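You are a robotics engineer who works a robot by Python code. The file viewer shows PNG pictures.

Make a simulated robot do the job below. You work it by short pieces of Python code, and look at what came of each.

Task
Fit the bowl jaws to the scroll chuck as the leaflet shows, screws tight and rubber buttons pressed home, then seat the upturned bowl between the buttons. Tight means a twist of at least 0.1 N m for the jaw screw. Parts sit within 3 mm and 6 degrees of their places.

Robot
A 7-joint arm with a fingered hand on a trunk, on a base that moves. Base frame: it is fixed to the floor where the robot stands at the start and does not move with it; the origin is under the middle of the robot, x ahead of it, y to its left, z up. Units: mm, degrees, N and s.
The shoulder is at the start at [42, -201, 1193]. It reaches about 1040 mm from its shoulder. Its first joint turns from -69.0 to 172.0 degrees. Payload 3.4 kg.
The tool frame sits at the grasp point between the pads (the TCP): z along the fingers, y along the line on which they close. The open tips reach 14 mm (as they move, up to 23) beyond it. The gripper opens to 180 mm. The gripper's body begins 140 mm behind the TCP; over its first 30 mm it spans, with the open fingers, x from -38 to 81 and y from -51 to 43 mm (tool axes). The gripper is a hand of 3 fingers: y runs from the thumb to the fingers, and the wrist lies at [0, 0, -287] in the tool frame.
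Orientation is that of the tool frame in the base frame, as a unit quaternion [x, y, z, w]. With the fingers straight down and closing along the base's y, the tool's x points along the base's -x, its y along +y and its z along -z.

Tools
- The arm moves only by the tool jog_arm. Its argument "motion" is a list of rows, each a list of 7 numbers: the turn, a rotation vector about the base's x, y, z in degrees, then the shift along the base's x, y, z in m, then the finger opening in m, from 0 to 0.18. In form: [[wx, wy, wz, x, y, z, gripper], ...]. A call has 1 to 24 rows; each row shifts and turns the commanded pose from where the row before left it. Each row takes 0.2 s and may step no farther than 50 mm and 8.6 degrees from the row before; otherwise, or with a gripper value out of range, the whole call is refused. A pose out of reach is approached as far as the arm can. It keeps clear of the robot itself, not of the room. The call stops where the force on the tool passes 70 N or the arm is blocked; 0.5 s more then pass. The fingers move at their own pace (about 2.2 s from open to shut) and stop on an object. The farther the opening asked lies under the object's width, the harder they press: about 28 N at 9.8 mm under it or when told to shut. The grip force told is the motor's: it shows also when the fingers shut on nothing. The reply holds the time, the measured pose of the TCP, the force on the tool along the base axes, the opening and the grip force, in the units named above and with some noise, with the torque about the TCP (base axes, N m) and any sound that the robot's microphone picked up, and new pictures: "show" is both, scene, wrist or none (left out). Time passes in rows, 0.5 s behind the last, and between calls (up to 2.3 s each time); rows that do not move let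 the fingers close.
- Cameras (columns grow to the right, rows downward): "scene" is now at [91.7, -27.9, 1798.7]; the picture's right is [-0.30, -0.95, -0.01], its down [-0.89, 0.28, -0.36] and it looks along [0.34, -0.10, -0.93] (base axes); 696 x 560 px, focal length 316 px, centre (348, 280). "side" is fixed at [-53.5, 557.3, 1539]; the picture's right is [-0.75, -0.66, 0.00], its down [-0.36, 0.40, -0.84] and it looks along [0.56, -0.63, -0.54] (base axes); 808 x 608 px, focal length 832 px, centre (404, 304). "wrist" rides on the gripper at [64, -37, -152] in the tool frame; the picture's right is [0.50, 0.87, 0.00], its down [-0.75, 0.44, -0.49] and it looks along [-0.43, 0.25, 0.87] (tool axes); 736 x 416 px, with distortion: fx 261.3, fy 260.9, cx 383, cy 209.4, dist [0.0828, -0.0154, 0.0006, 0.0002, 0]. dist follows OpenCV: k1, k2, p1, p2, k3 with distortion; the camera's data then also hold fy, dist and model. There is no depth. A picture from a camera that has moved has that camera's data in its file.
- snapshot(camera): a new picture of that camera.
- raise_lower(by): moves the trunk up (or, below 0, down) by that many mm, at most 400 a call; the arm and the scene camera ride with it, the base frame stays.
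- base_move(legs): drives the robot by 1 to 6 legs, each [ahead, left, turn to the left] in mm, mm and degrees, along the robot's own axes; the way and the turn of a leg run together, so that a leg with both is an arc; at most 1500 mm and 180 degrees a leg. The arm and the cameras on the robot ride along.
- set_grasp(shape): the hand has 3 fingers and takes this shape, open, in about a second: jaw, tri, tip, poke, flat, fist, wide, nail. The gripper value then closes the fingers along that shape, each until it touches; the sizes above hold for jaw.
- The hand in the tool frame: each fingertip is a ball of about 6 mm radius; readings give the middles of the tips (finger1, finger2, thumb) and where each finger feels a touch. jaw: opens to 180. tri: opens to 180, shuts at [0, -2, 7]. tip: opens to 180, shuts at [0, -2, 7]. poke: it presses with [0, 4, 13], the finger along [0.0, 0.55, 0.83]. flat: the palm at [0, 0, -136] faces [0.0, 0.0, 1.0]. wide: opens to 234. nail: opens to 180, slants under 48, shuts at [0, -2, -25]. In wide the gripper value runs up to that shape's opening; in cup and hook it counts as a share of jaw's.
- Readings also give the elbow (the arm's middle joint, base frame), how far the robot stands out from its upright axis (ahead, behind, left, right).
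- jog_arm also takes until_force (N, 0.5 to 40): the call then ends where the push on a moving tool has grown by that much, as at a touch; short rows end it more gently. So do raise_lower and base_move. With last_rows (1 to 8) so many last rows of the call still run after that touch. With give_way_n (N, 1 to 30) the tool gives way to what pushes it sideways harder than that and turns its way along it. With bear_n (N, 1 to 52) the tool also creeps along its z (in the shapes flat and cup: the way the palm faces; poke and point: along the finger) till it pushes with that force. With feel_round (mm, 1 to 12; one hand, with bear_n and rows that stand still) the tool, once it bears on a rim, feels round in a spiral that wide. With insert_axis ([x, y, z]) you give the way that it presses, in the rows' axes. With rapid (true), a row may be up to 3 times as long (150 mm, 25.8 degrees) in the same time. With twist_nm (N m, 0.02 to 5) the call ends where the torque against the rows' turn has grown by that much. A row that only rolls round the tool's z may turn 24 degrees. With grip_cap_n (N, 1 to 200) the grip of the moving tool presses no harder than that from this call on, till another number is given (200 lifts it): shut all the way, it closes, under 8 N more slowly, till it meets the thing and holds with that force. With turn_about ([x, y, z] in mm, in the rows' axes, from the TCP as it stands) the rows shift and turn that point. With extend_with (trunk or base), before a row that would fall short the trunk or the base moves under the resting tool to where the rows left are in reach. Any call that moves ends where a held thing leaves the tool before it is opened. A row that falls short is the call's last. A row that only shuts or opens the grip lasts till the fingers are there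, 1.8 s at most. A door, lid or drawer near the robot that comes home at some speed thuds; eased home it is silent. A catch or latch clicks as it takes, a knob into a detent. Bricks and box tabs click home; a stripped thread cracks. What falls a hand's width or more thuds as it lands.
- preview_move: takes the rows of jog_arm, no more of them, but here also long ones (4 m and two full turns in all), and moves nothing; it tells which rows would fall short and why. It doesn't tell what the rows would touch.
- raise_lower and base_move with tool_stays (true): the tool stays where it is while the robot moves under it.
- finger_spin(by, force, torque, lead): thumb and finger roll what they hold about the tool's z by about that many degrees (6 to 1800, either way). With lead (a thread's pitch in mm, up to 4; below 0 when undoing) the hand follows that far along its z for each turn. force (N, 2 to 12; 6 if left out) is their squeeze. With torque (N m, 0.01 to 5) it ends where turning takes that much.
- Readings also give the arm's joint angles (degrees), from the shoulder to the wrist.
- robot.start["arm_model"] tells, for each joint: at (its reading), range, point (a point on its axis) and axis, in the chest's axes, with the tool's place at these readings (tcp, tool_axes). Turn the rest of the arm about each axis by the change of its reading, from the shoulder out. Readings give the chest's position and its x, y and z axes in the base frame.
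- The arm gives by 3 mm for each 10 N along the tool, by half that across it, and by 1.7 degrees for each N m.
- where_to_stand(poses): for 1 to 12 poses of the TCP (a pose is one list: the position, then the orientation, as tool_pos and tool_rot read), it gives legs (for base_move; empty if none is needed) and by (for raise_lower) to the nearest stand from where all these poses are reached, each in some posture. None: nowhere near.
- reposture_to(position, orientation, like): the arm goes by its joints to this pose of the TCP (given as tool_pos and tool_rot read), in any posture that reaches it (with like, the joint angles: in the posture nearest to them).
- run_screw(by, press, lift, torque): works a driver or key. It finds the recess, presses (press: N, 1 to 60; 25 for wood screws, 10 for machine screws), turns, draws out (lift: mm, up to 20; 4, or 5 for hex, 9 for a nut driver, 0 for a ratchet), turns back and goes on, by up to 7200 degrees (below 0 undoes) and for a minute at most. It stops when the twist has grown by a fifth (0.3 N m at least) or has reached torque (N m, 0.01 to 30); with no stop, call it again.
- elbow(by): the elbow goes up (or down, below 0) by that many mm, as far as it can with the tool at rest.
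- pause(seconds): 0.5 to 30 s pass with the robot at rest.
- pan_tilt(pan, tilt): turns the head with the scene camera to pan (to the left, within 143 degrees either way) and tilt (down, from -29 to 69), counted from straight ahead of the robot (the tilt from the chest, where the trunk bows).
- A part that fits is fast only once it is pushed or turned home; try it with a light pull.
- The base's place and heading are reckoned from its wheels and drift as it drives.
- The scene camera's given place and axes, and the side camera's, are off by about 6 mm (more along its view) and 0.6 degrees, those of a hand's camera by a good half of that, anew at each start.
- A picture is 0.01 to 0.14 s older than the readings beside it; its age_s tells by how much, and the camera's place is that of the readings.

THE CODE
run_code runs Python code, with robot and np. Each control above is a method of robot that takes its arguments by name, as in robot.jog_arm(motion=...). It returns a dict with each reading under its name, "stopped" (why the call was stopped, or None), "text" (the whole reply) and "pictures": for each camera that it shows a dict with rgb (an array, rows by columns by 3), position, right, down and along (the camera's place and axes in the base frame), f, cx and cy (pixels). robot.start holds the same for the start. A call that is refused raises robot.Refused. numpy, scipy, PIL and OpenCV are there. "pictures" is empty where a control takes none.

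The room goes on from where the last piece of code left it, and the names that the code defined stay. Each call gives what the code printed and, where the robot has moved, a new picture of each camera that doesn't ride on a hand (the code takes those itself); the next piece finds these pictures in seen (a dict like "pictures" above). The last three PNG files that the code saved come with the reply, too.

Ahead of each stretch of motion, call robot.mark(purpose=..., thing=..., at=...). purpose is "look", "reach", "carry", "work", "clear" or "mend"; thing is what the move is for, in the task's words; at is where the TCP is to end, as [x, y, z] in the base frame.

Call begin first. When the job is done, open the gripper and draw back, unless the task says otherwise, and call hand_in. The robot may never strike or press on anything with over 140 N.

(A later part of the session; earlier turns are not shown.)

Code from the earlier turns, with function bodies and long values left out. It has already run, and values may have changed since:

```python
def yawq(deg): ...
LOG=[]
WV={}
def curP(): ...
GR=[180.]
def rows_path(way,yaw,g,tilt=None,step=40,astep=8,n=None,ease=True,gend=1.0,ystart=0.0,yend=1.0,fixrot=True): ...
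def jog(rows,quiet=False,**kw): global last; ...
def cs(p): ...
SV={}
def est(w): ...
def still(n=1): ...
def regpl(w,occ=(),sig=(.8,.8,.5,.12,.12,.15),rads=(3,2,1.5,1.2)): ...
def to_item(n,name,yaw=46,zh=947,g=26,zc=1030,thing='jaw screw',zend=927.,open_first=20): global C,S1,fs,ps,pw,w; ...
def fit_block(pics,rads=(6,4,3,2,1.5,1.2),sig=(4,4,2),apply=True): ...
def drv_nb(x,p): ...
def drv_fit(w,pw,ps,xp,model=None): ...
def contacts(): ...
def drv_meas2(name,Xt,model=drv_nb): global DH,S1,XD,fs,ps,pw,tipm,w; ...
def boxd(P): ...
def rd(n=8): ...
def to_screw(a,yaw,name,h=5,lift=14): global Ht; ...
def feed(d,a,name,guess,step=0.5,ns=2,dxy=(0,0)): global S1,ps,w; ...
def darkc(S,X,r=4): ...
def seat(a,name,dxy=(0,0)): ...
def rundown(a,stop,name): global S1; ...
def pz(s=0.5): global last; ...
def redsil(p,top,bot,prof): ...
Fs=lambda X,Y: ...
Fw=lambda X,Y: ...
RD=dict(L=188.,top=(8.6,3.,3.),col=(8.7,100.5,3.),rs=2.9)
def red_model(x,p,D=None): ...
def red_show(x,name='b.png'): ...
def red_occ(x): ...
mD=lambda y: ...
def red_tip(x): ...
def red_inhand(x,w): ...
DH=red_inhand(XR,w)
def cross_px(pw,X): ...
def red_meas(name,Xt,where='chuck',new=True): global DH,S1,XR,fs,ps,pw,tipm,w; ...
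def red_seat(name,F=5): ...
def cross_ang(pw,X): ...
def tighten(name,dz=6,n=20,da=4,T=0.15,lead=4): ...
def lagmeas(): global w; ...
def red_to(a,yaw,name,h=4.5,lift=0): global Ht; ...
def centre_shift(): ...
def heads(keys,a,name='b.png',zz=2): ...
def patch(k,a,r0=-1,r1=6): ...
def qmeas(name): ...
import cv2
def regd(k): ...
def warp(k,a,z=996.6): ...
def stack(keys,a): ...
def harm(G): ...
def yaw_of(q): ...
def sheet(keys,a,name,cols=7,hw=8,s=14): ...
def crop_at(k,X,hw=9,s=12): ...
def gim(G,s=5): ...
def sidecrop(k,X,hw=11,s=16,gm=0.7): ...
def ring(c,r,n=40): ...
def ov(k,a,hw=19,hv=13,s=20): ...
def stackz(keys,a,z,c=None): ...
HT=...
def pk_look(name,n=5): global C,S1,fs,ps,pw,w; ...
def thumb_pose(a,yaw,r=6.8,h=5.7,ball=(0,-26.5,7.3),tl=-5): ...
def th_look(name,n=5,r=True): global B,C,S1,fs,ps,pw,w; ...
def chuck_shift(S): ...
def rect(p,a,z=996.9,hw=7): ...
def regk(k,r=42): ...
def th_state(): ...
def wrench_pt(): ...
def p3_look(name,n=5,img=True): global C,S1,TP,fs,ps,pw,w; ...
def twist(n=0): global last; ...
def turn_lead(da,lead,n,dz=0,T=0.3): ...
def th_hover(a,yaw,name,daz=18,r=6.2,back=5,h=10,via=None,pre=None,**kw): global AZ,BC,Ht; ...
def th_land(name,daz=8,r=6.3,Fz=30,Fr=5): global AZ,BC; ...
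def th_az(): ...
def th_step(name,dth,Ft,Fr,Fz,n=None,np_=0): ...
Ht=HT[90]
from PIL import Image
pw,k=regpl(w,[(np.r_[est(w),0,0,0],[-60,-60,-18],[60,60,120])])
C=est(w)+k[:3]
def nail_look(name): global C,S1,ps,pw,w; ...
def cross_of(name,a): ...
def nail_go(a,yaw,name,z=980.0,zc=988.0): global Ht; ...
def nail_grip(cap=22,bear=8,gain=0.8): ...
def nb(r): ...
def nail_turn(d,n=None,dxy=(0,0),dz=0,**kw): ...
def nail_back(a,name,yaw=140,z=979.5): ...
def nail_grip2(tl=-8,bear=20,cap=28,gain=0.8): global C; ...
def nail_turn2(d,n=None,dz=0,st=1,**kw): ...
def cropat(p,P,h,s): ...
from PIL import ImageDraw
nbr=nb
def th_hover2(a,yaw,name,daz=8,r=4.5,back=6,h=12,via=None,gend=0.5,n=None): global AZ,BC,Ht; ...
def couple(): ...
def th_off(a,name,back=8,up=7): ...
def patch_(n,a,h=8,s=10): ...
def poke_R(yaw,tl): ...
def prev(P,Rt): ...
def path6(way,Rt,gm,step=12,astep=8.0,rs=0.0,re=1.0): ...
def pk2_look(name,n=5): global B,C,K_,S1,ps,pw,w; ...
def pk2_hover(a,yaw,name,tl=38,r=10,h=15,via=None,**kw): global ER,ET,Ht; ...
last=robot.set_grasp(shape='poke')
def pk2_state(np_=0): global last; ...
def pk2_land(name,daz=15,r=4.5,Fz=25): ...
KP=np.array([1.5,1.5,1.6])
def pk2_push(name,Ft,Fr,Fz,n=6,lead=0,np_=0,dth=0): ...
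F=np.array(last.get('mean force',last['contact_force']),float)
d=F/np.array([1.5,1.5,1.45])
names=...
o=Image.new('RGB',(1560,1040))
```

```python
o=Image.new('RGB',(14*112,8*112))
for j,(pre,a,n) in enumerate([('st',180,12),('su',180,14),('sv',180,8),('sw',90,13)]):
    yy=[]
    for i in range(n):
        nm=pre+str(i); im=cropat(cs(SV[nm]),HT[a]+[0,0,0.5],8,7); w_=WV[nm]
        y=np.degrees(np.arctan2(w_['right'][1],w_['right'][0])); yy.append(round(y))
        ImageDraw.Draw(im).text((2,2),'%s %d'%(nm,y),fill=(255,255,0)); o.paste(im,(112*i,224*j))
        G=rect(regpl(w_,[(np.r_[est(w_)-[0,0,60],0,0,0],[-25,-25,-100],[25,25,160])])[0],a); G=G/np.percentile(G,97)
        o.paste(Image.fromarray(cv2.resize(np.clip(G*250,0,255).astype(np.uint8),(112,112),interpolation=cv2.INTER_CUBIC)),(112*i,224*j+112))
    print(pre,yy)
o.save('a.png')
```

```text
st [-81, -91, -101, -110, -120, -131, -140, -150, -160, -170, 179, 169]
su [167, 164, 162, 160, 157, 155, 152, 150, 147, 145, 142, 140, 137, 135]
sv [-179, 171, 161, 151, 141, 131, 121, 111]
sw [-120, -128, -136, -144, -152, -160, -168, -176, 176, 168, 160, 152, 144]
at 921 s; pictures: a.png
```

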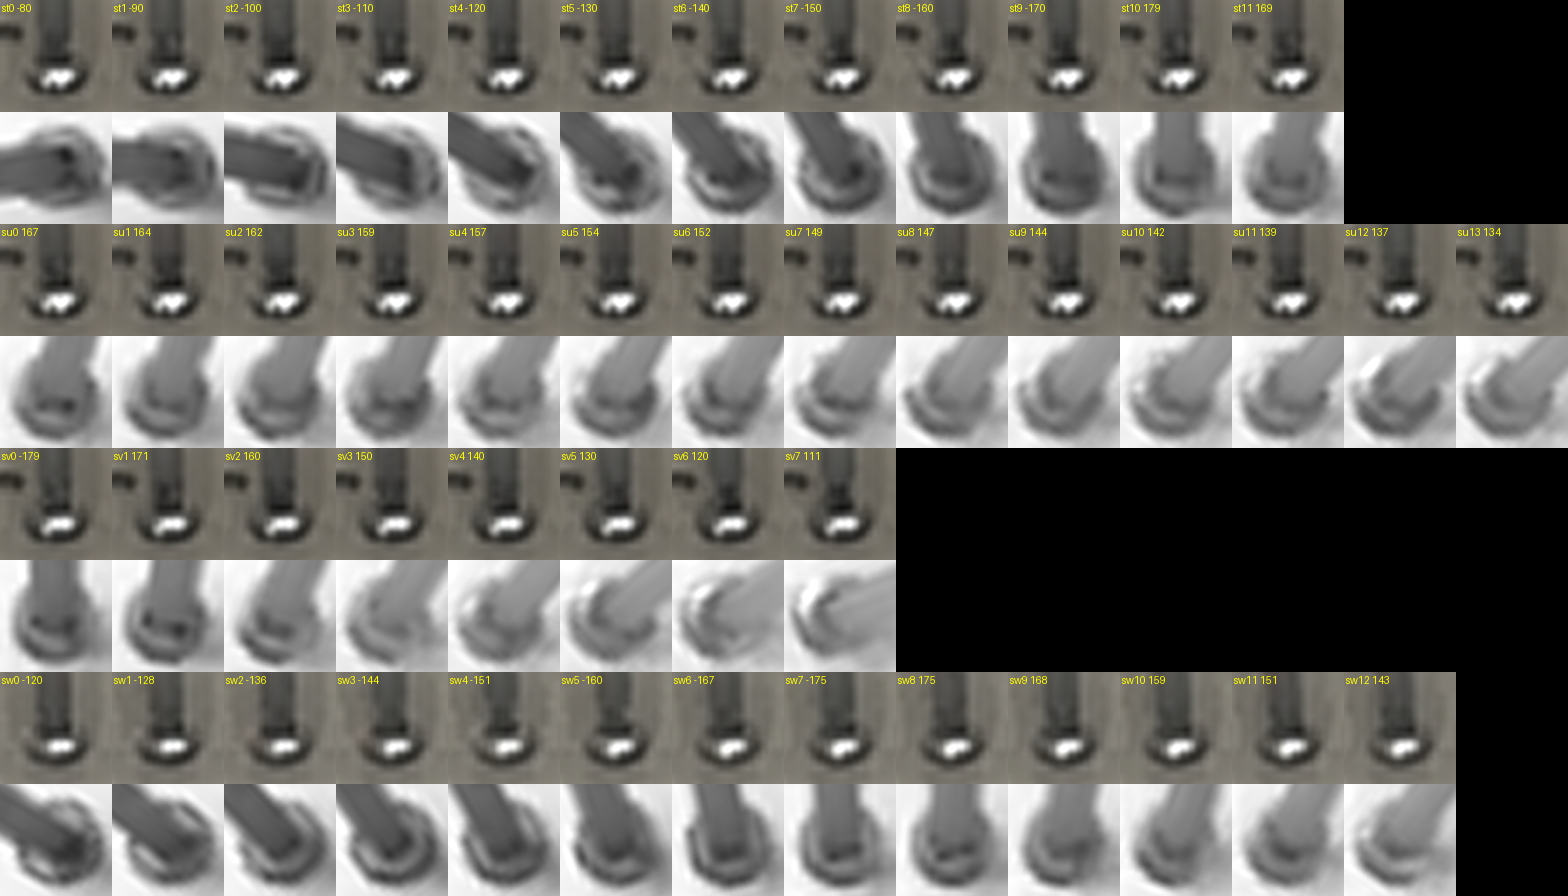

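```python
for i,r_ in enumerate(LOG):
    if i<=119 and r_['clock']>190:
        ex={k:r_[k] for k in r_ if k in('turned','rolled','sound','heard')}
        print(i,r_['clock'],r_['tool_pos'],'F',r_.get('mean force',r_['contact_force']),'Tz',r_['wrist_torque'][2],'op',r_['opening'],r_['finger_force'],ex,(r_.get('stopped') or '')[:60])
print(RD, DH); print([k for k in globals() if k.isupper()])
```

```text
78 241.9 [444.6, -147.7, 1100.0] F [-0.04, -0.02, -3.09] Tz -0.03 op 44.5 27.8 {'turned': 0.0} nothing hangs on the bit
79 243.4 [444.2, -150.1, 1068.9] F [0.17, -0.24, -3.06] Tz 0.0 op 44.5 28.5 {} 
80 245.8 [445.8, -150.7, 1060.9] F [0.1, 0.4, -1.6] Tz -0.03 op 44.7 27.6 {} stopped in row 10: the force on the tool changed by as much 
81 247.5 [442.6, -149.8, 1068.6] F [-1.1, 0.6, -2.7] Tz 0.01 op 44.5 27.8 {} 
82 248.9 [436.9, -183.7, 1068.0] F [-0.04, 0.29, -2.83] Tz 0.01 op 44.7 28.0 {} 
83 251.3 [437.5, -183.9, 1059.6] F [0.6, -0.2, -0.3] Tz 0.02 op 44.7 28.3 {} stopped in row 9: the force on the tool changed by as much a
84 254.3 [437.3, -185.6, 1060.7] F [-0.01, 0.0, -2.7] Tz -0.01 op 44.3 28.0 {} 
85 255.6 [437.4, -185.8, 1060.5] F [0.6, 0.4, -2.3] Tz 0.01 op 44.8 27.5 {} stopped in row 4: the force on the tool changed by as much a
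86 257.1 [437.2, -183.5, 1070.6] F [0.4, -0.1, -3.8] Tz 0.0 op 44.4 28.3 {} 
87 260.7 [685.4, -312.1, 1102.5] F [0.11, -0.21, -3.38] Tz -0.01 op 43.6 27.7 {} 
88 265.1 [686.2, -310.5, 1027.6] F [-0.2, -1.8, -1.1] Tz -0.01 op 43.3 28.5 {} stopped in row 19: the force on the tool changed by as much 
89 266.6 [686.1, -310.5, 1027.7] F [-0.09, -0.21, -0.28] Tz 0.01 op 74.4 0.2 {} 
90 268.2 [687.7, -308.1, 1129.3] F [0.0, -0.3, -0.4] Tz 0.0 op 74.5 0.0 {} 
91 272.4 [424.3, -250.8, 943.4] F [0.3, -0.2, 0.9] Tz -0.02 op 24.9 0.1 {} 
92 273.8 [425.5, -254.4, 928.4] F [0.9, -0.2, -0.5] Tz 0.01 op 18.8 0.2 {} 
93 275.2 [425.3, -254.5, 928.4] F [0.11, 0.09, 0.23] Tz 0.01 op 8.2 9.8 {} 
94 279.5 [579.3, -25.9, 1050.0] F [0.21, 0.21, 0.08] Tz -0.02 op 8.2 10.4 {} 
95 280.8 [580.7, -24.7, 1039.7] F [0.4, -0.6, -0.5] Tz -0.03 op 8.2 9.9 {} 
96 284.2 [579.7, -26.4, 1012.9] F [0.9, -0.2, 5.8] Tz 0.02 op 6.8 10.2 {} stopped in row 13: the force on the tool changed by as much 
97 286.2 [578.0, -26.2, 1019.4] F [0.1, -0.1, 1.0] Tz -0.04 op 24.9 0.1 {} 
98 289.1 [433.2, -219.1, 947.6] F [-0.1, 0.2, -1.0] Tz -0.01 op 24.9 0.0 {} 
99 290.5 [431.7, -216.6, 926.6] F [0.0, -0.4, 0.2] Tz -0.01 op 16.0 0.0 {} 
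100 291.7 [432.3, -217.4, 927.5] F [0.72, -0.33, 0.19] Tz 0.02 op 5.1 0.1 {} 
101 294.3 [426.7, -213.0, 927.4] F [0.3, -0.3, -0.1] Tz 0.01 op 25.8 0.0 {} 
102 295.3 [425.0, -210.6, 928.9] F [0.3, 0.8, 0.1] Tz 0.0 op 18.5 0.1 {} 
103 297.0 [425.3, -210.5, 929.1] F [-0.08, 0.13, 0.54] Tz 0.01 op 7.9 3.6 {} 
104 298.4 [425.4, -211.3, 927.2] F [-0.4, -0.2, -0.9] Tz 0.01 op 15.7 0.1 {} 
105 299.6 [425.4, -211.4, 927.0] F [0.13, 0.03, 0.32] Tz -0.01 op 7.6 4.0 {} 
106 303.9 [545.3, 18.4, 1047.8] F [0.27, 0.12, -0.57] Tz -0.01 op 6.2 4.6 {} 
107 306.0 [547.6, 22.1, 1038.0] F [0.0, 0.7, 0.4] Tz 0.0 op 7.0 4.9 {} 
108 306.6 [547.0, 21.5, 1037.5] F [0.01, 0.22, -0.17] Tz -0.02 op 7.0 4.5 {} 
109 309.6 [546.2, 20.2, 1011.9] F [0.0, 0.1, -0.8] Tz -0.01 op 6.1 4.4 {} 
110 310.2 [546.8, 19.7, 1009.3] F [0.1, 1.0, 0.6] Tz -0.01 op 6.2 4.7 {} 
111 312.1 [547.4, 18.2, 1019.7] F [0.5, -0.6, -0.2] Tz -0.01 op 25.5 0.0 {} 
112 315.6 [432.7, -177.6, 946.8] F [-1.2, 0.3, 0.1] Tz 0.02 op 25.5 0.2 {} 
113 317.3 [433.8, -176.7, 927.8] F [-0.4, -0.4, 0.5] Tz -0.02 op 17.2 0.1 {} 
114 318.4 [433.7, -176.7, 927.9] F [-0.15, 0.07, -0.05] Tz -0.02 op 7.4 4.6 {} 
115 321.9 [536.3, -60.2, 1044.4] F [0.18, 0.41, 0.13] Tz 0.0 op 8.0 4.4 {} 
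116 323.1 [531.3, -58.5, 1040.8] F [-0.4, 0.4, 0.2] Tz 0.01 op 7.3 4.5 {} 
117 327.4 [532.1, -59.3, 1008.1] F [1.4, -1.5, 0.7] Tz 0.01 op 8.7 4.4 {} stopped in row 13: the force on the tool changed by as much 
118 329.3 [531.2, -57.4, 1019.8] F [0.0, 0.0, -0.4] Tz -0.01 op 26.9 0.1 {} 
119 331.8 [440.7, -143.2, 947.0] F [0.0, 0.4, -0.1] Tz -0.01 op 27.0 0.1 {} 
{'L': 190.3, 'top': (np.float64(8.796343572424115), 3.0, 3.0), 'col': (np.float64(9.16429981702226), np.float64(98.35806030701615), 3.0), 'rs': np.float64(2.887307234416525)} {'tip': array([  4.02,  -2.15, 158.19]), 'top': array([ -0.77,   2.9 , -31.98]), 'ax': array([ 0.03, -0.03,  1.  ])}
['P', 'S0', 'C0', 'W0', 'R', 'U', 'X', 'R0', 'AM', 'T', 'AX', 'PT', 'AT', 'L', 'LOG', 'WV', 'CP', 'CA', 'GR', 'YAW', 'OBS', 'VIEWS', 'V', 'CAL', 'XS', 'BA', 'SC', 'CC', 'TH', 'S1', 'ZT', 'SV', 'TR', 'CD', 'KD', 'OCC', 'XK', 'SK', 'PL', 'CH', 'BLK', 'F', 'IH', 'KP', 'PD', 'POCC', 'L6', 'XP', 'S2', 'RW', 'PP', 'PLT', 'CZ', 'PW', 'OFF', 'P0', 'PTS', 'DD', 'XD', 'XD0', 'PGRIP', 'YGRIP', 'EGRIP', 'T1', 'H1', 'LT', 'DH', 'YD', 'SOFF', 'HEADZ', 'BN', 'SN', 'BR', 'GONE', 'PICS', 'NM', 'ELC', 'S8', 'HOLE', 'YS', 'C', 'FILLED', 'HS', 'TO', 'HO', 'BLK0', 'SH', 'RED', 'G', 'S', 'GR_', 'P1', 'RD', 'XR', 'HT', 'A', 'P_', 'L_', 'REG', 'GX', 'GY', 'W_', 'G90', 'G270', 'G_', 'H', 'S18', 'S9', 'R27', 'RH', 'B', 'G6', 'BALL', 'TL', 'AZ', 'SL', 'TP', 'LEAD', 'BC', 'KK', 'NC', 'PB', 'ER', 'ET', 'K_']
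at 921 s; pictures: none, as the robot has not moved
```

```python
PB=np.array([0.0,1.0,7.0])
Rt=poke_R(170,46); Tg=Ht+ER*2.2+[0,0,6.5]-Rt.apply(PB)
robot.mark(purpose='reach',thing='top of the jaw screw head, with the thumb pad',at=[float(v) for v in Tg-[0,0,4]])
jog(path6([Tg],Rt,0,step=5,astep=3)+still(1),quiet=True); pk2_look('p180d')
BC=Ht+ER*2.2+[0,0,3.2]; e=BC-B; print('error',e)
robot.mark(purpose='work',thing='jaw screw: tighten by rubbing its head',at=[float(v) for v in curP()+e])
CPL=0.17
jog([[0,0,0,e[0]*.8/1000,e[1]*.8/1000,e[2]*.4/1000,0.0],[0,0,0,0,0,e[2]*.6/1000,0.0]]+[[0,0,0,*map(float,(-ER*CPL*12-np.array([0,0,12/1.4]))/3000),0.0]]*3+still(3))
pk2_look('p180e'); F,az=pk2_state()
```

```text
TCP [ 499.9   -16.57 1010.6 ] ball-head [-1.08  2.81  7.91] r 3.0 az 111 tip [-0.2, -0.2, 7.8] touch-ball None view [-0.52  0.19  0.27  0.05 -0.18  0.07]
error [ 1.46 -0.65 -4.71]
tool_pos: [502.4, -18.7, 1003.8] | contact_force: [-1.5, 0.7, 16.6] | wrist_torque: [0.1, -0.01, 0.02] | opening: 0.1 | finger_force: 0.1 | fingertips: [[13.6, 7.7, -46.9], [-13.4, 7.5, -47.1], [-0.3, -2.9, 9.3]] | joint angles: [53.1, 61.9, -68.0, 110.4, -77.8, 48.8, -47.7] | rpy [-46.53   0.52 170.16]
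   >> mean force: [-1.49, -0.99, 14.17] / touch: [-, -, [-0.1, -0.7, 11.1]] / joints allow a turn about the tool's z of: [220.0, -120.0] / stops so far: 2, the hardest at 88 N
TCP [ 501.87  -18.71 1004.01] ball-head [1.31 3.65 2.31] r 3.9 az 70 tip [-0.3, -2.9, 9.3] touch-ball [ 0.2 -0.2 -2.8] view [-0.37  0.03 -0.04  0.08 -0.12  0.1 ]
F [-1.5 -1.  14.2] cw 1.1 inward -1.4 total 14 ratio 0.13 | contact by wrench r 3.0 az 59 | twist by ball 0.004, by wrench point 0.002, by Tz 0.012
at 924 s; pictures: scene, side, a.png
```

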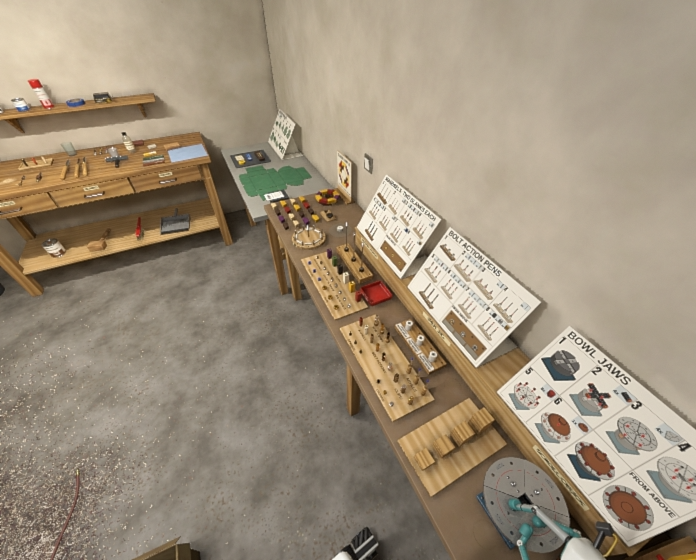

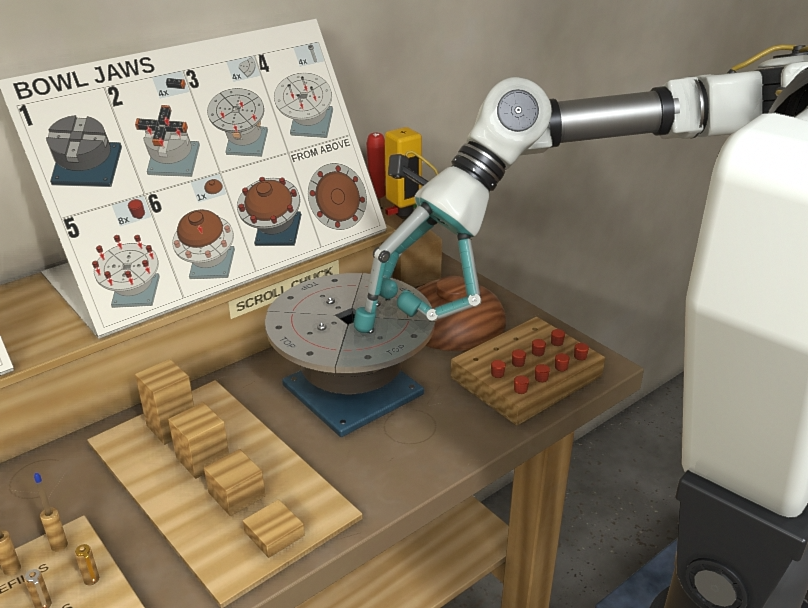

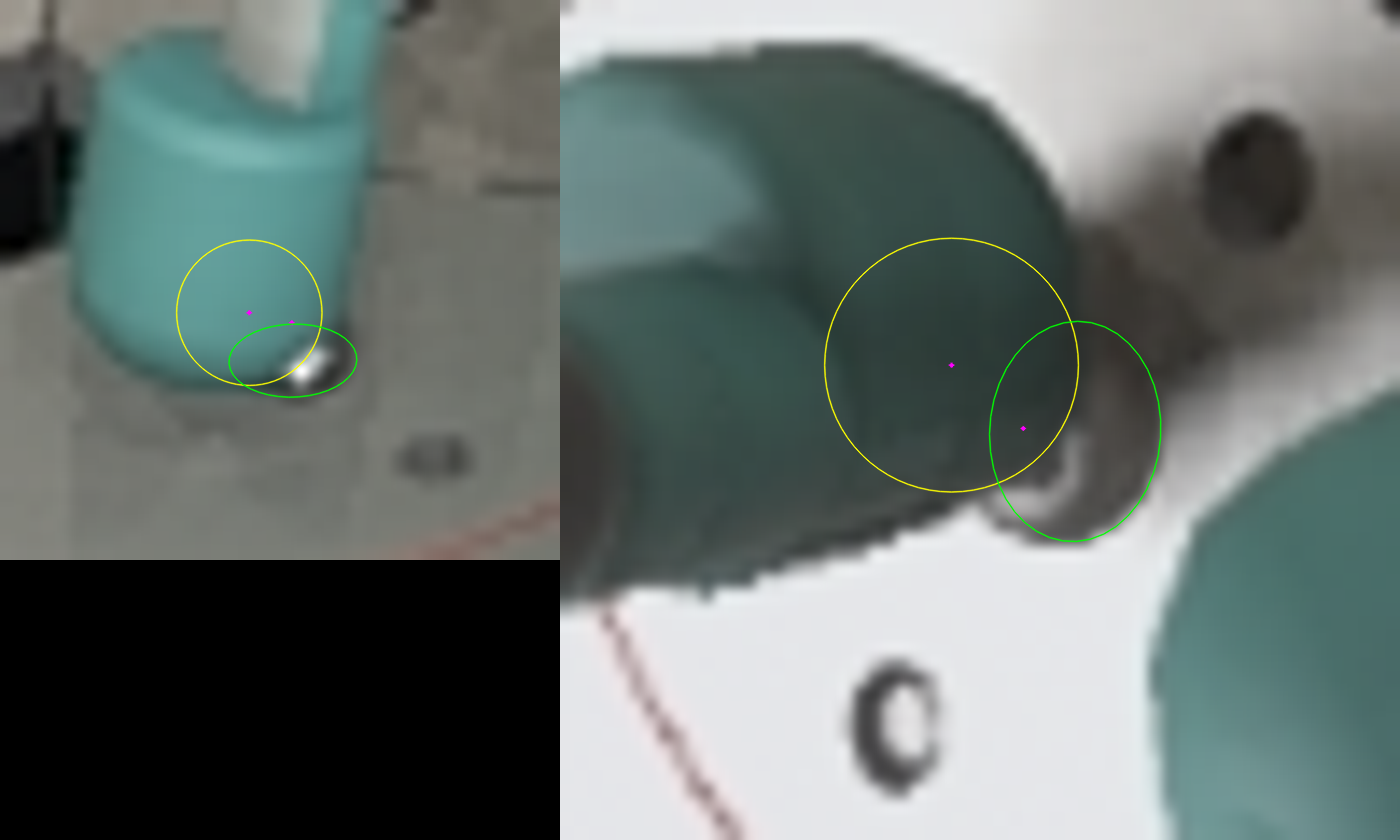

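```python
KP=np.array([1.5,1.3,1.3]); CPL=0.26
def pk2_push(name,Ft,Fr,Fz,n=6,lead=0,np_=0,dth=0):
    F=np.array(last.get('mean force',last['contact_force']),float); d=(B-Ht)[:2]; az=np.arctan2(d[1],d[0])-np.radians(lead)
    er=np.array([np.cos(az),np.sin(az)]); et=np.array([np.sin(az),-np.cos(az)]); F1=np.r_[-Ft*et+Fr*er,Fz]; dF=F1-F
    a_=dF@ET/KP[0]; b_=dF@ER/KP[1]; c_=dF[2]/KP[2]
    lat=-a_*ET-b_*ER+np.array([0,0,-CPL*(dF@ER)]); ver=np.array([0,0,-c_])-ER*CPL*dF[2]
    s=np.arange(n+1)/n; D=np.diff(s)[:,None]*lat+np.diff(np.minimum(1,s*1.5))[:,None]*ver; P0=curP()
    kw=dict(turn_about=[float(v) for v in Ht-C]) if dth else {}
    jog([[0,0,dth/n,*map(float,x/1000),0.0] for x in D]+still(3),quiet=True,**kw)
    if last['stopped']: print(last['stopped'])
    pk2_look(name); F2,az2=pk2_state(np_); print('shift',lat+ver,'dF',(F2-F).round(1),'moved',(curP()-P0).round(1),'touch',last.get('touch')); return F2,az2
F,az=pk2_push('p180f',12,3,28,n=5)
```

```text
TCP [508.24 -27.33 998.87] ball-head [ 8.08 -5.28 -0.18] r 9.7 az -33 tip [0.1, -4.5, 7.4] touch-ball [ 1.4  6.2 -4.2] view [ 0.46  0.08 -0.19  0.09 -0.1   0.2 ]
F [-2.5  1.1 29.3] cw -0.4 inward -2.7 total 29 ratio 0.09 | contact by wrench r 9.5 az 8 | twist by ball -0.004, by wrench point 0.014, by Tz 0.004
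shift [  5.13  -9.41 -12.25] dF [-1.   2.1 15.1] moved [ 5.2 -8.6 -5. ] touch [None, None, [0.3, -5.7, 14.9]]
at 926 s; pictures: scene, side, a.png
```

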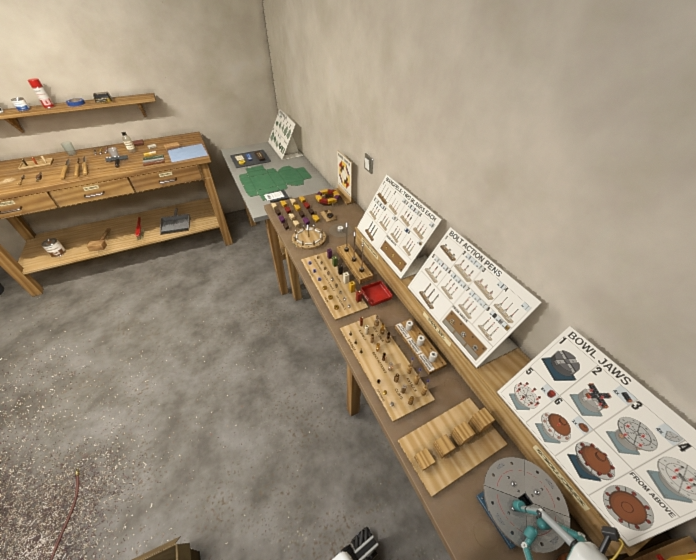

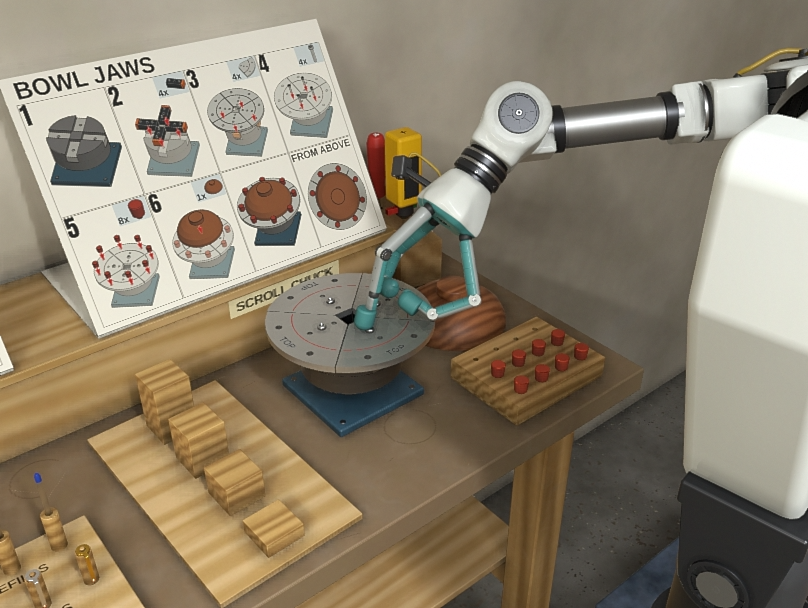

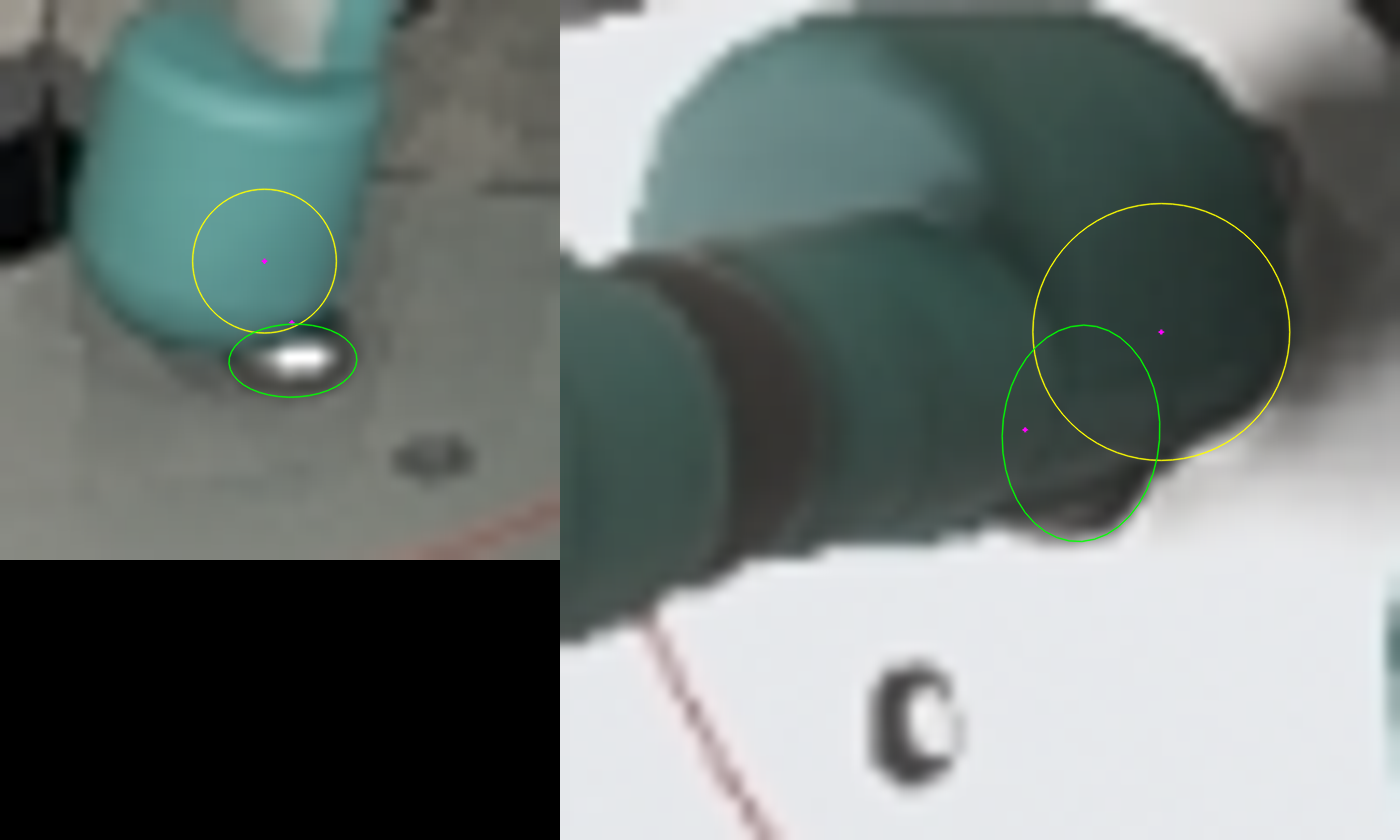

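```python
F=np.array(last.get('mean force',last['contact_force']),float); d=F/np.array([1.5,1.5,1.3])+ER*0.15*F[2]
robot.mark(purpose='clear',thing='jaw screw',at=[float(v) for v in curP()+[-20,8,14]])
sh=Ht+np.array([-13,2,10.0])-B
jog([[0,0,0,*map(float,d/3000),0.0]]*3+[[0,0,0,0,0,0.008,0.0]]+[[0,0,0,sh[0]/2000,sh[1]/2000,0.001,0.0]]*2+still(1),quiet=True)
pk2_look('p180g',8)
tiles=[]
for nm,a in [('t180h',180),('p180c',180),('p180g',180)]:
    G=cross_of(nm,a); G=G/np.percentile(G,97); t=cv2.resize(np.clip(G*250,0,255).astype(np.uint8),(380,380),interpolation=cv2.INTER_CUBIC)
    t[190,::8]=0; t[::8,190]=0; tiles.append(t)
Image.fromarray(np.hstack(tiles[:4])).save('b.png')
```

```text
TCP [ 485.27  -15.99 1016.92] ball-head [-15.35   2.56  14.31] r 15.6 az 171 tip [0.3, 0.3, 7.2] touch-ball None view [-1.03 -0.16  0.06  0.21 -0.05  0.1 ]
t180h 180 (np.float64(-24.5), np.float64(0.017))
p180c 180 (np.float64(-21.9), np.float64(0.09))
p180g 180 (np.float64(-21.0), np.float64(0.037))
at 927 s; pictures: scene, side, a.png, b.png
```

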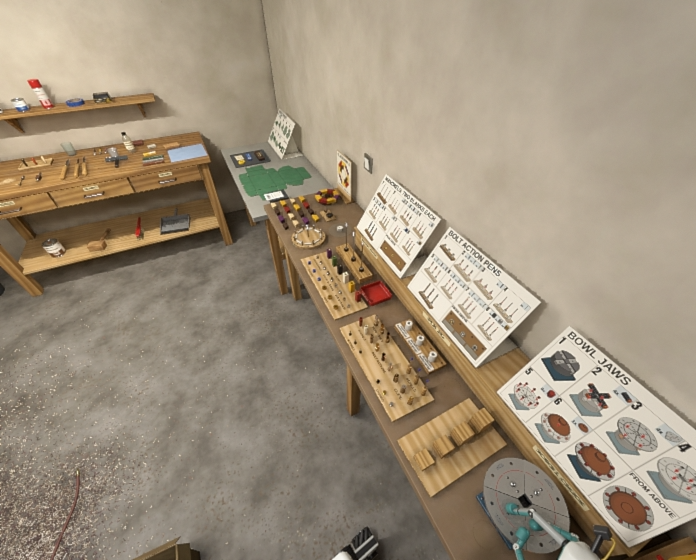

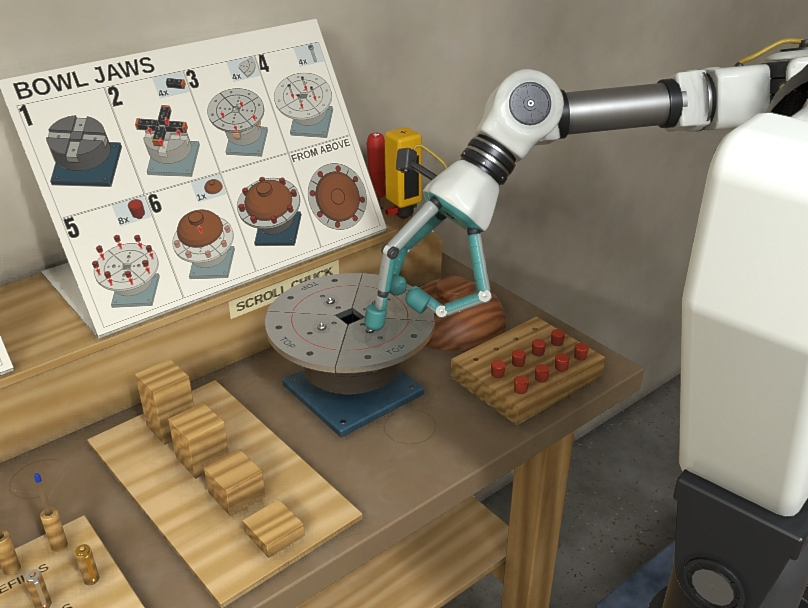

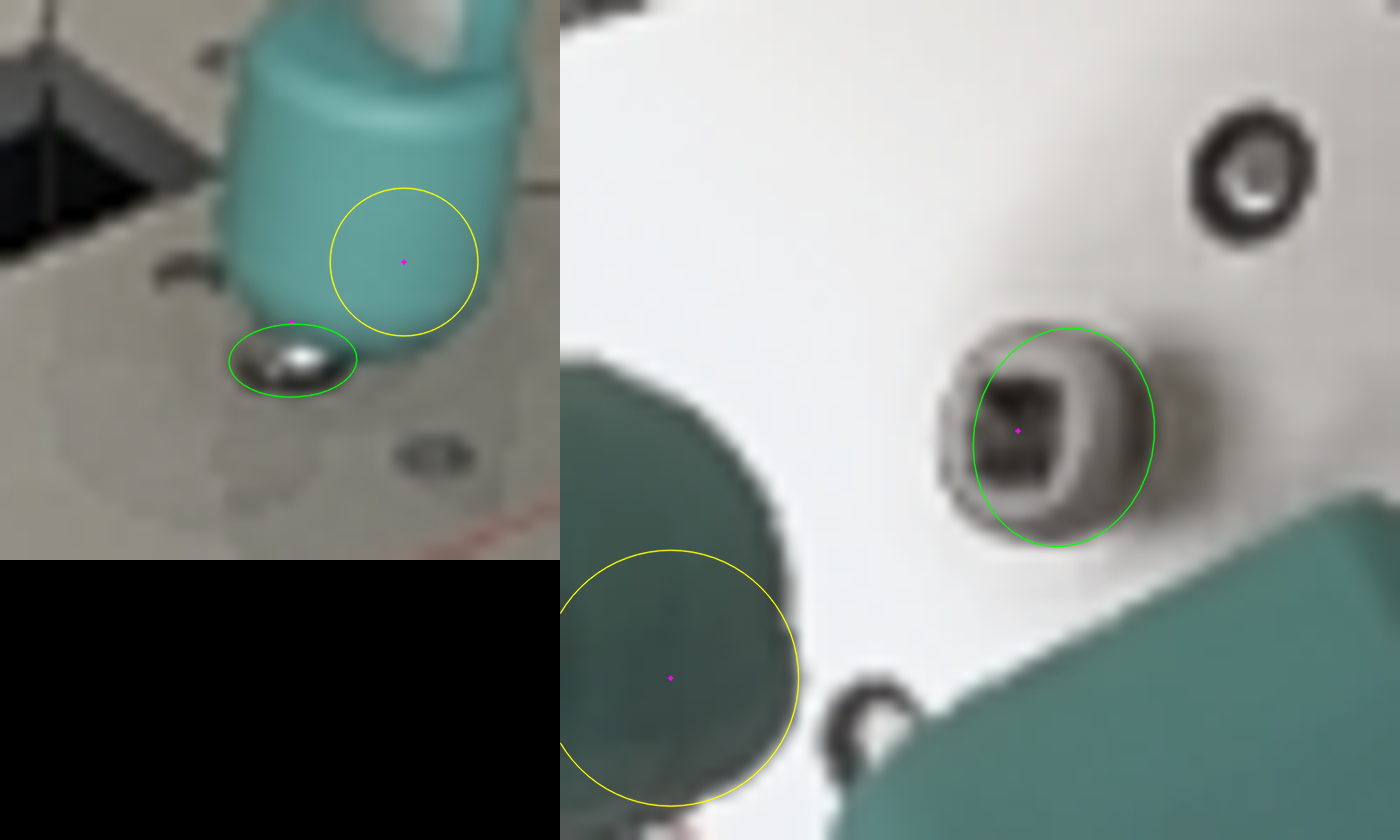

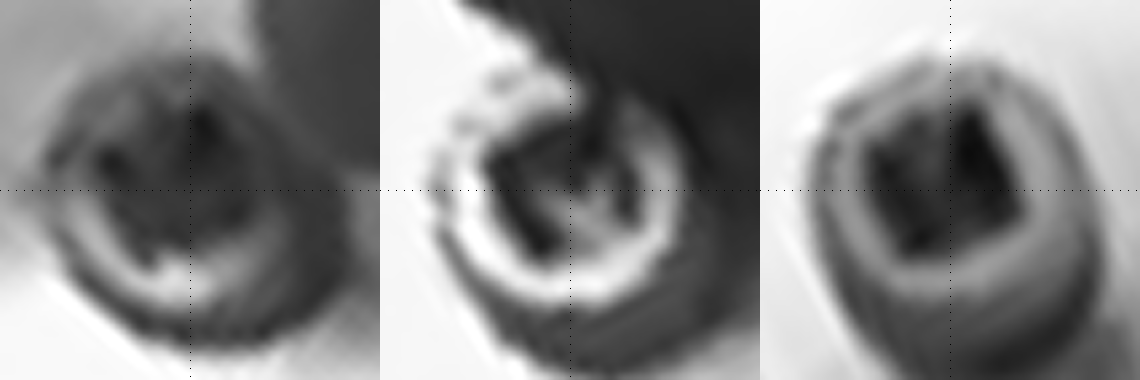

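```python
Ht=HT[270]
robot.mark(purpose='reach',thing='jaw screw head, with the nails',at=[float(Ht[0]),float(Ht[1]),974.0])
jog(path6([[505,-35,1036],[Ht[0],Ht[1],1036]],yawq(140),0,step=12),quiet=True)
last=robot.set_grasp(shape='nail'); GR[0]=180; LOG.append({k:v for k,v in last.items() if k!='pictures'})
jog([[0,0,0,0,0,0,0.022]],quiet=True); print(last['opening'],last['fingertips'])
jog(rows_path([[Ht[0],Ht[1],981]],140,22,step=14)+still(1),quiet=True)
nail_look('n270a'); print('cross',harm(rect(pw,270)))
```

```text
22.8 [[15.5, 8.6, -25.1], [-14.8, 8.2, -25.0], [-0.3, -17.7, -26.0]]
TCP [534.38 -60.02 982.45] view [-0.22 -0.27  0.06  0.19  0.09  0.28]
tips - head [[6.3, -16.9, 10.2], [-16.7, 2.8, 10.1], [11.2, 12.3, 10.4]]
cross (np.float64(44.3), np.float64(0.056))
at 935 s; pictures: scene, side, a.png
```

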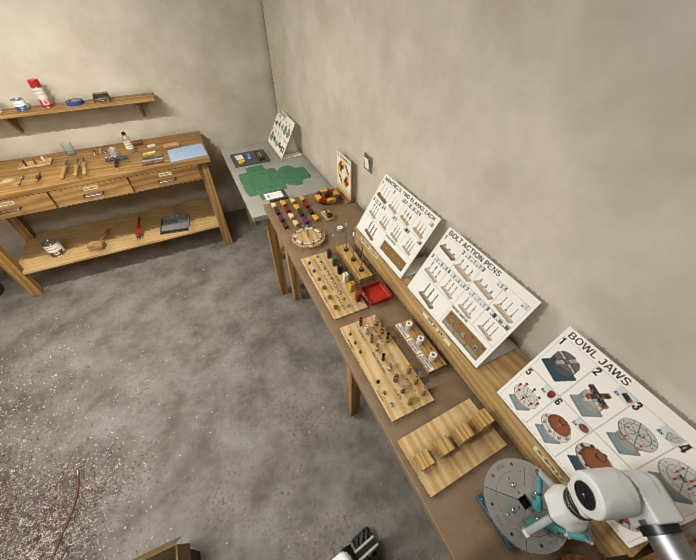

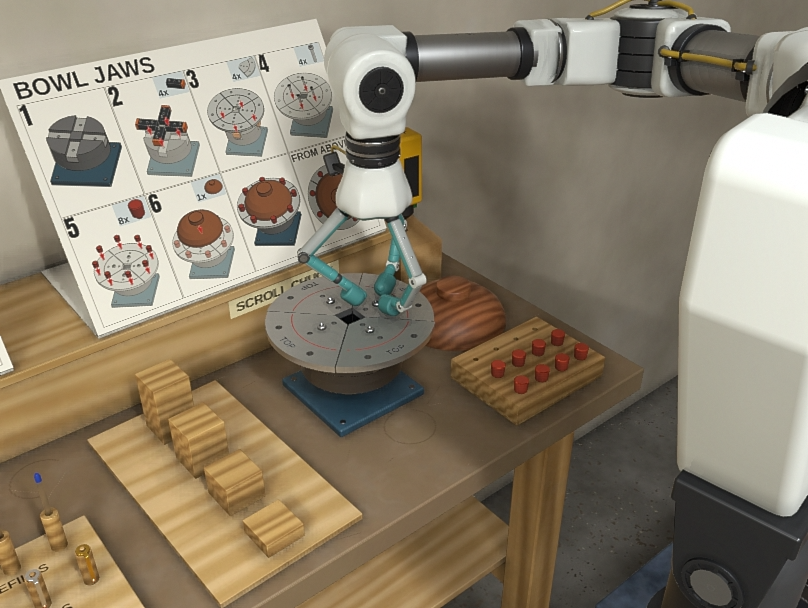

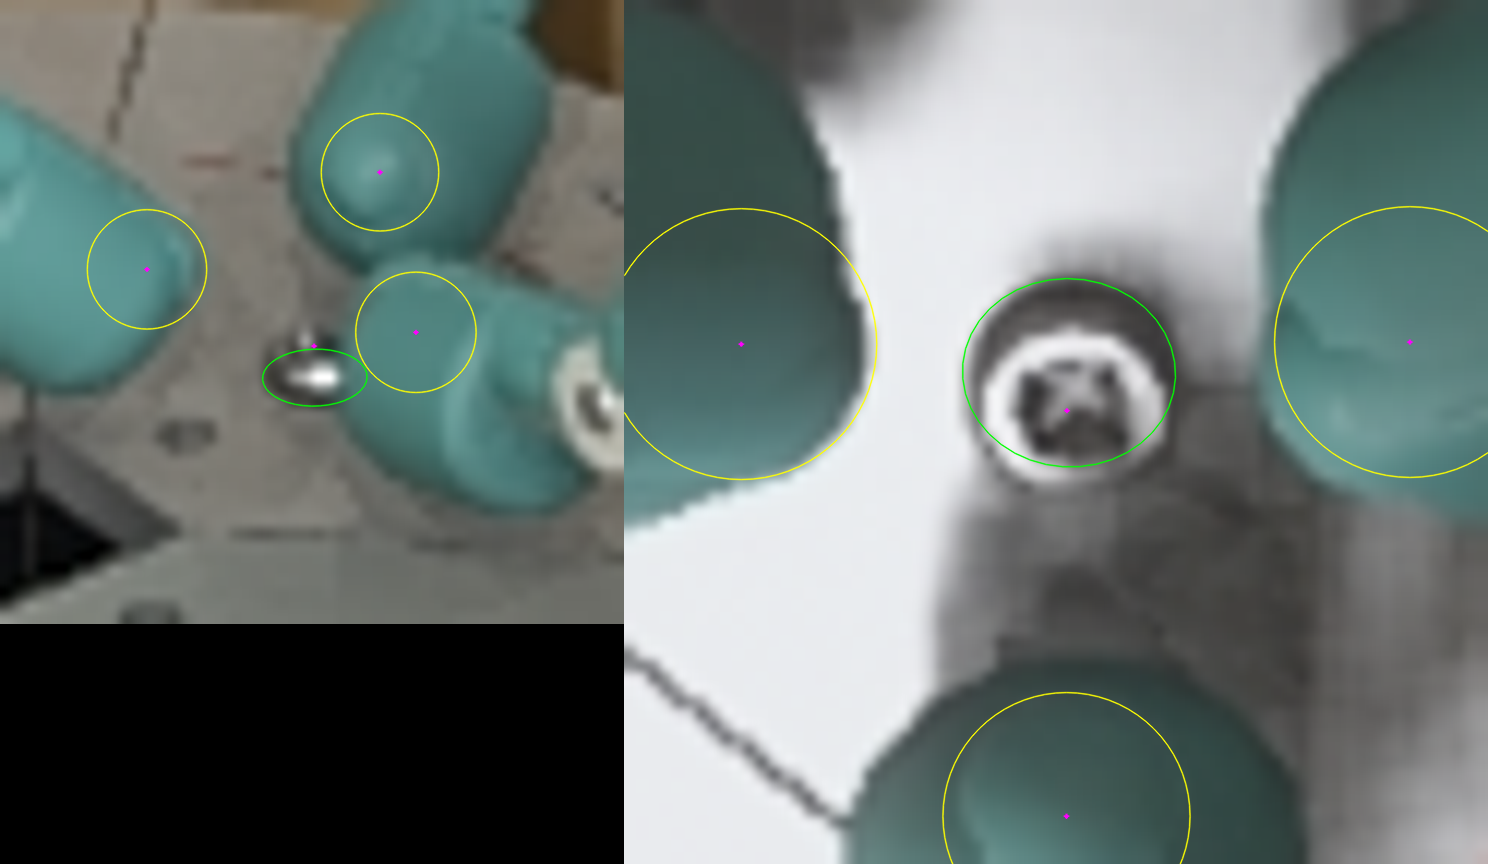

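```python
def nail_grip3(cap=20,bear=10,gain=0.8,z=974.0,off=(0,0)):
    e=Ht[:2]+off-C[:2]; dz=z-C[2]
    robot.mark(purpose='work',thing='jaw screw: tighten with the fingertips',at=[float(Ht[0]),float(Ht[1]),973.0])
    jog([[0,0,0,e[0]*gain/1000,e[1]*gain/1000,dz*.5/1000,0.022],[0,0,0,0,0,dz*.35/1000,0.022],[0,0,0,0,0,dz*.15/1000-0.003,0.022]],quiet=True); nbr(last)
    jog([[0,0,0,0,0,0,0.0]]*8,grip_cap_n=9,bear_n=bear,quiet=True); nbr(last)
    jog([[0,0,0,0,0,0,0.0]]*3,grip_cap_n=cap,quiet=True); nbr(last)
nail_grip3()
nail_turn(-30,n=5); nail_turn(-30,n=5); twist(2)
nail_look('n270b')
```

```text
yaw 140 P [535.2, -56.8, 974.1] F [1.1, -1.2, 9.2] Tz 0.0 op 22.5 0.0 lag [-1.  1.  0.] r [17.7 16.9 16. ] z [-25.1 -25.  -26.4] touch [[13.8, 9.8, -19.7], [-14.1, 9.6, -18.7], [0.2, -15.2, -19.0]] 
yaw 140 P [533.4, -58.8, 971.1] F [-0.22, -1.03, 8.53] Tz 0.0 op 12.7 9.4 lag [-10.   9.   1.] r [10.5  9.6  9.6] z [-27.5 -26.4 -28.2] touch [[8.2, 4.6, -21.5], [-7.8, 4.2, -21.8], [0.5, -5.3, -25.3]] 
yaw 140 P [533.4, -59.0, 971.0] F [-3.23, -2.64, 9.32] Tz -0.04 op 11.9 19.9 lag [-10.   9.   2.] r [10.5  9.6  7. ] z [-27.5 -26.4 -29.9] touch [[7.7, 3.8, -21.5], [-7.4, 4.1, -22.0], [0.2, -4.8, -23.6]] 
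yaw 110 P [533.0, -58.4, 971.1] F [0.52, 1.24, 8.42] Tz 0.1 op 11.5 20.2 lag [-27.  -3.   2.] r [10.6  6.8  7. ] z [-27.8 -26.6 -29.9] touch [[6.9, 2.3, -21.9], [-2.4, 1.9, -24.1], [0.3, -5.7, -24.1]] 
yaw 80 P [532.9, -59.2, 972.9] F [0.4, -2.66, 10.3] Tz 0.13 op 11.4 20.2 lag [-34.  -9.   1.] r [10.   9.4  7.6] z [-26.5 -26.8 -29.8] touch [[6.6, -0.2, -20.6], [-3.4, 1.8, -22.2], [-0.7, -5.5, -23.5]] 
F [ 1.  -3.5 10.8] Tz [0.13, 0.15, 0.13] twist about the screw 0.137
TCP [533.03 -59.77 972.88] view [-0.18 -0.21 -0.   -0.01  0.01  0.01]
tips - head [[-2.6, -10.1, 2.1], [-6.3, 8.1, 2.4], [5.8, -1.5, 5.4]]
at 944 s; pictures: scene, side, a.png
```

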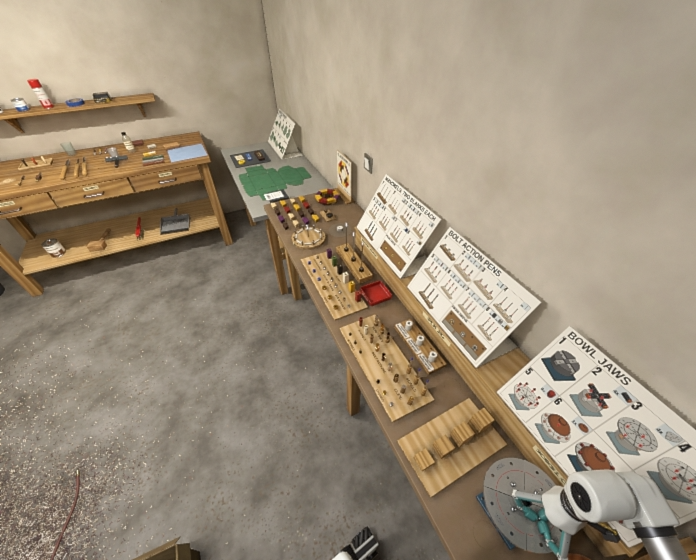

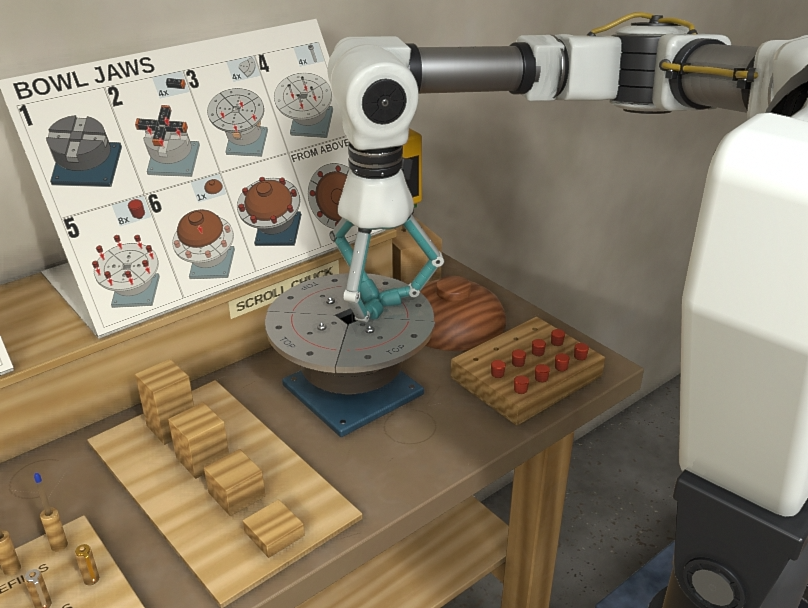

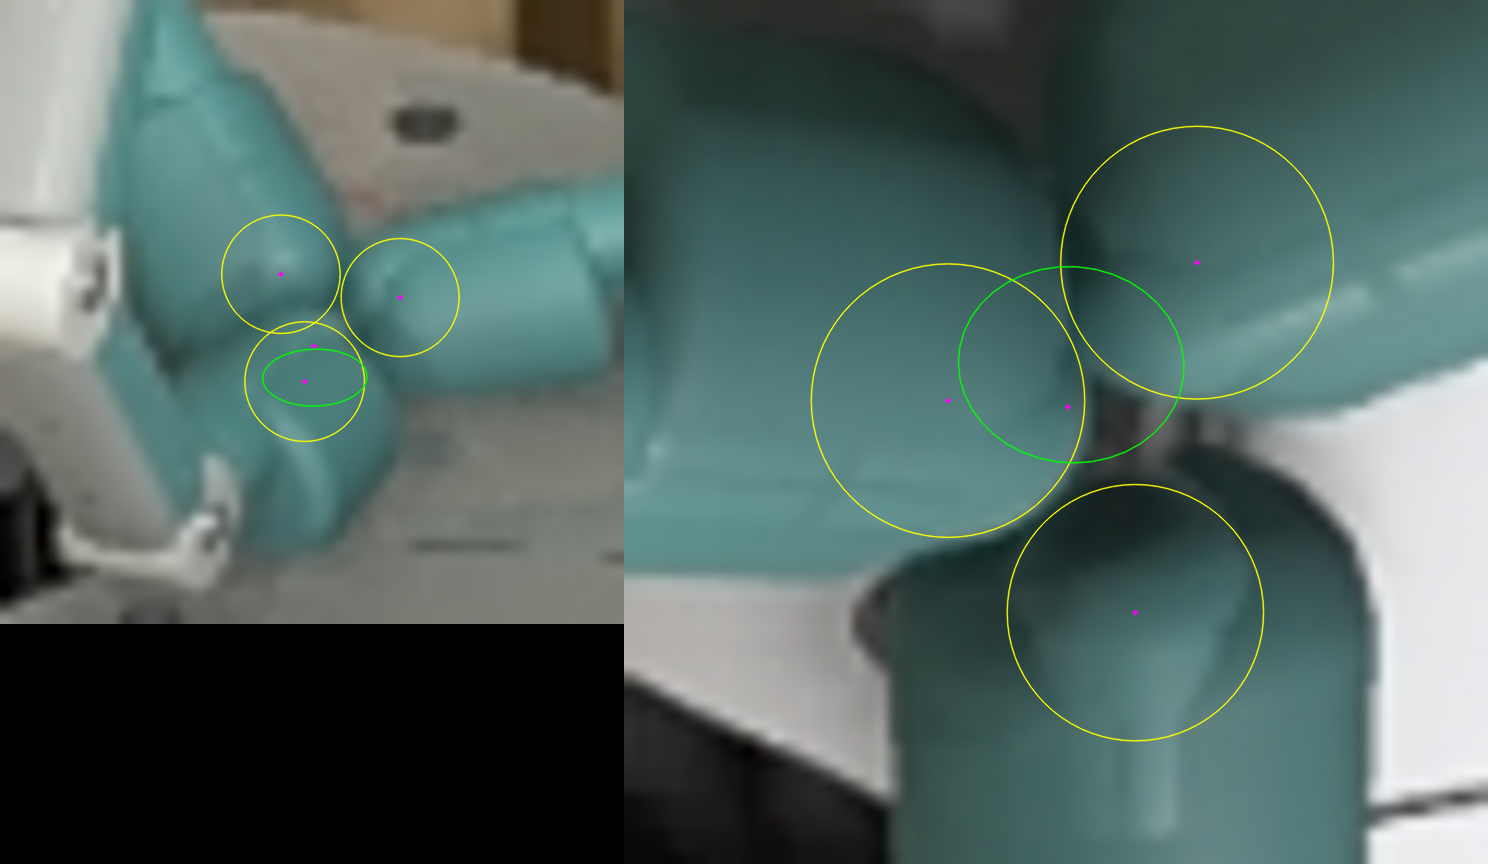

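```python
nail_turn(-20,n=4); twist(1)
G=nail_back(270,'n270c',z=981)
```

```text
yaw 60 P [531.9, -60.5, 972.4] F [0.47, -2.64, 10.47] Tz 0.15 op 11.1 20.7 lag [-52.  -2.   0.] r [ 8.1 10.9  6.4] z [-26.9 -27.9 -29.5] touch [[3.0, -0.8, -21.3], [-7.1, 4.4, -23.7], [-1.9, -5.6, -23.2]] 
F [ 0.1 -2.8 10.2] Tz [0.15, 0.09] twist about the screw 0.124
TCP [533.53 -60.52 979.23] view [-0.22  0.5   0.14  0.25  0.06  0.38]
tips - head [[4.5, -16.9, 6.7], [-16.9, 2.2, 7.5], [11.3, 12.2, 7.1]]
cross (np.float64(34.6), np.float64(0.082))
at 949 s; pictures: scene, side, a.png
```

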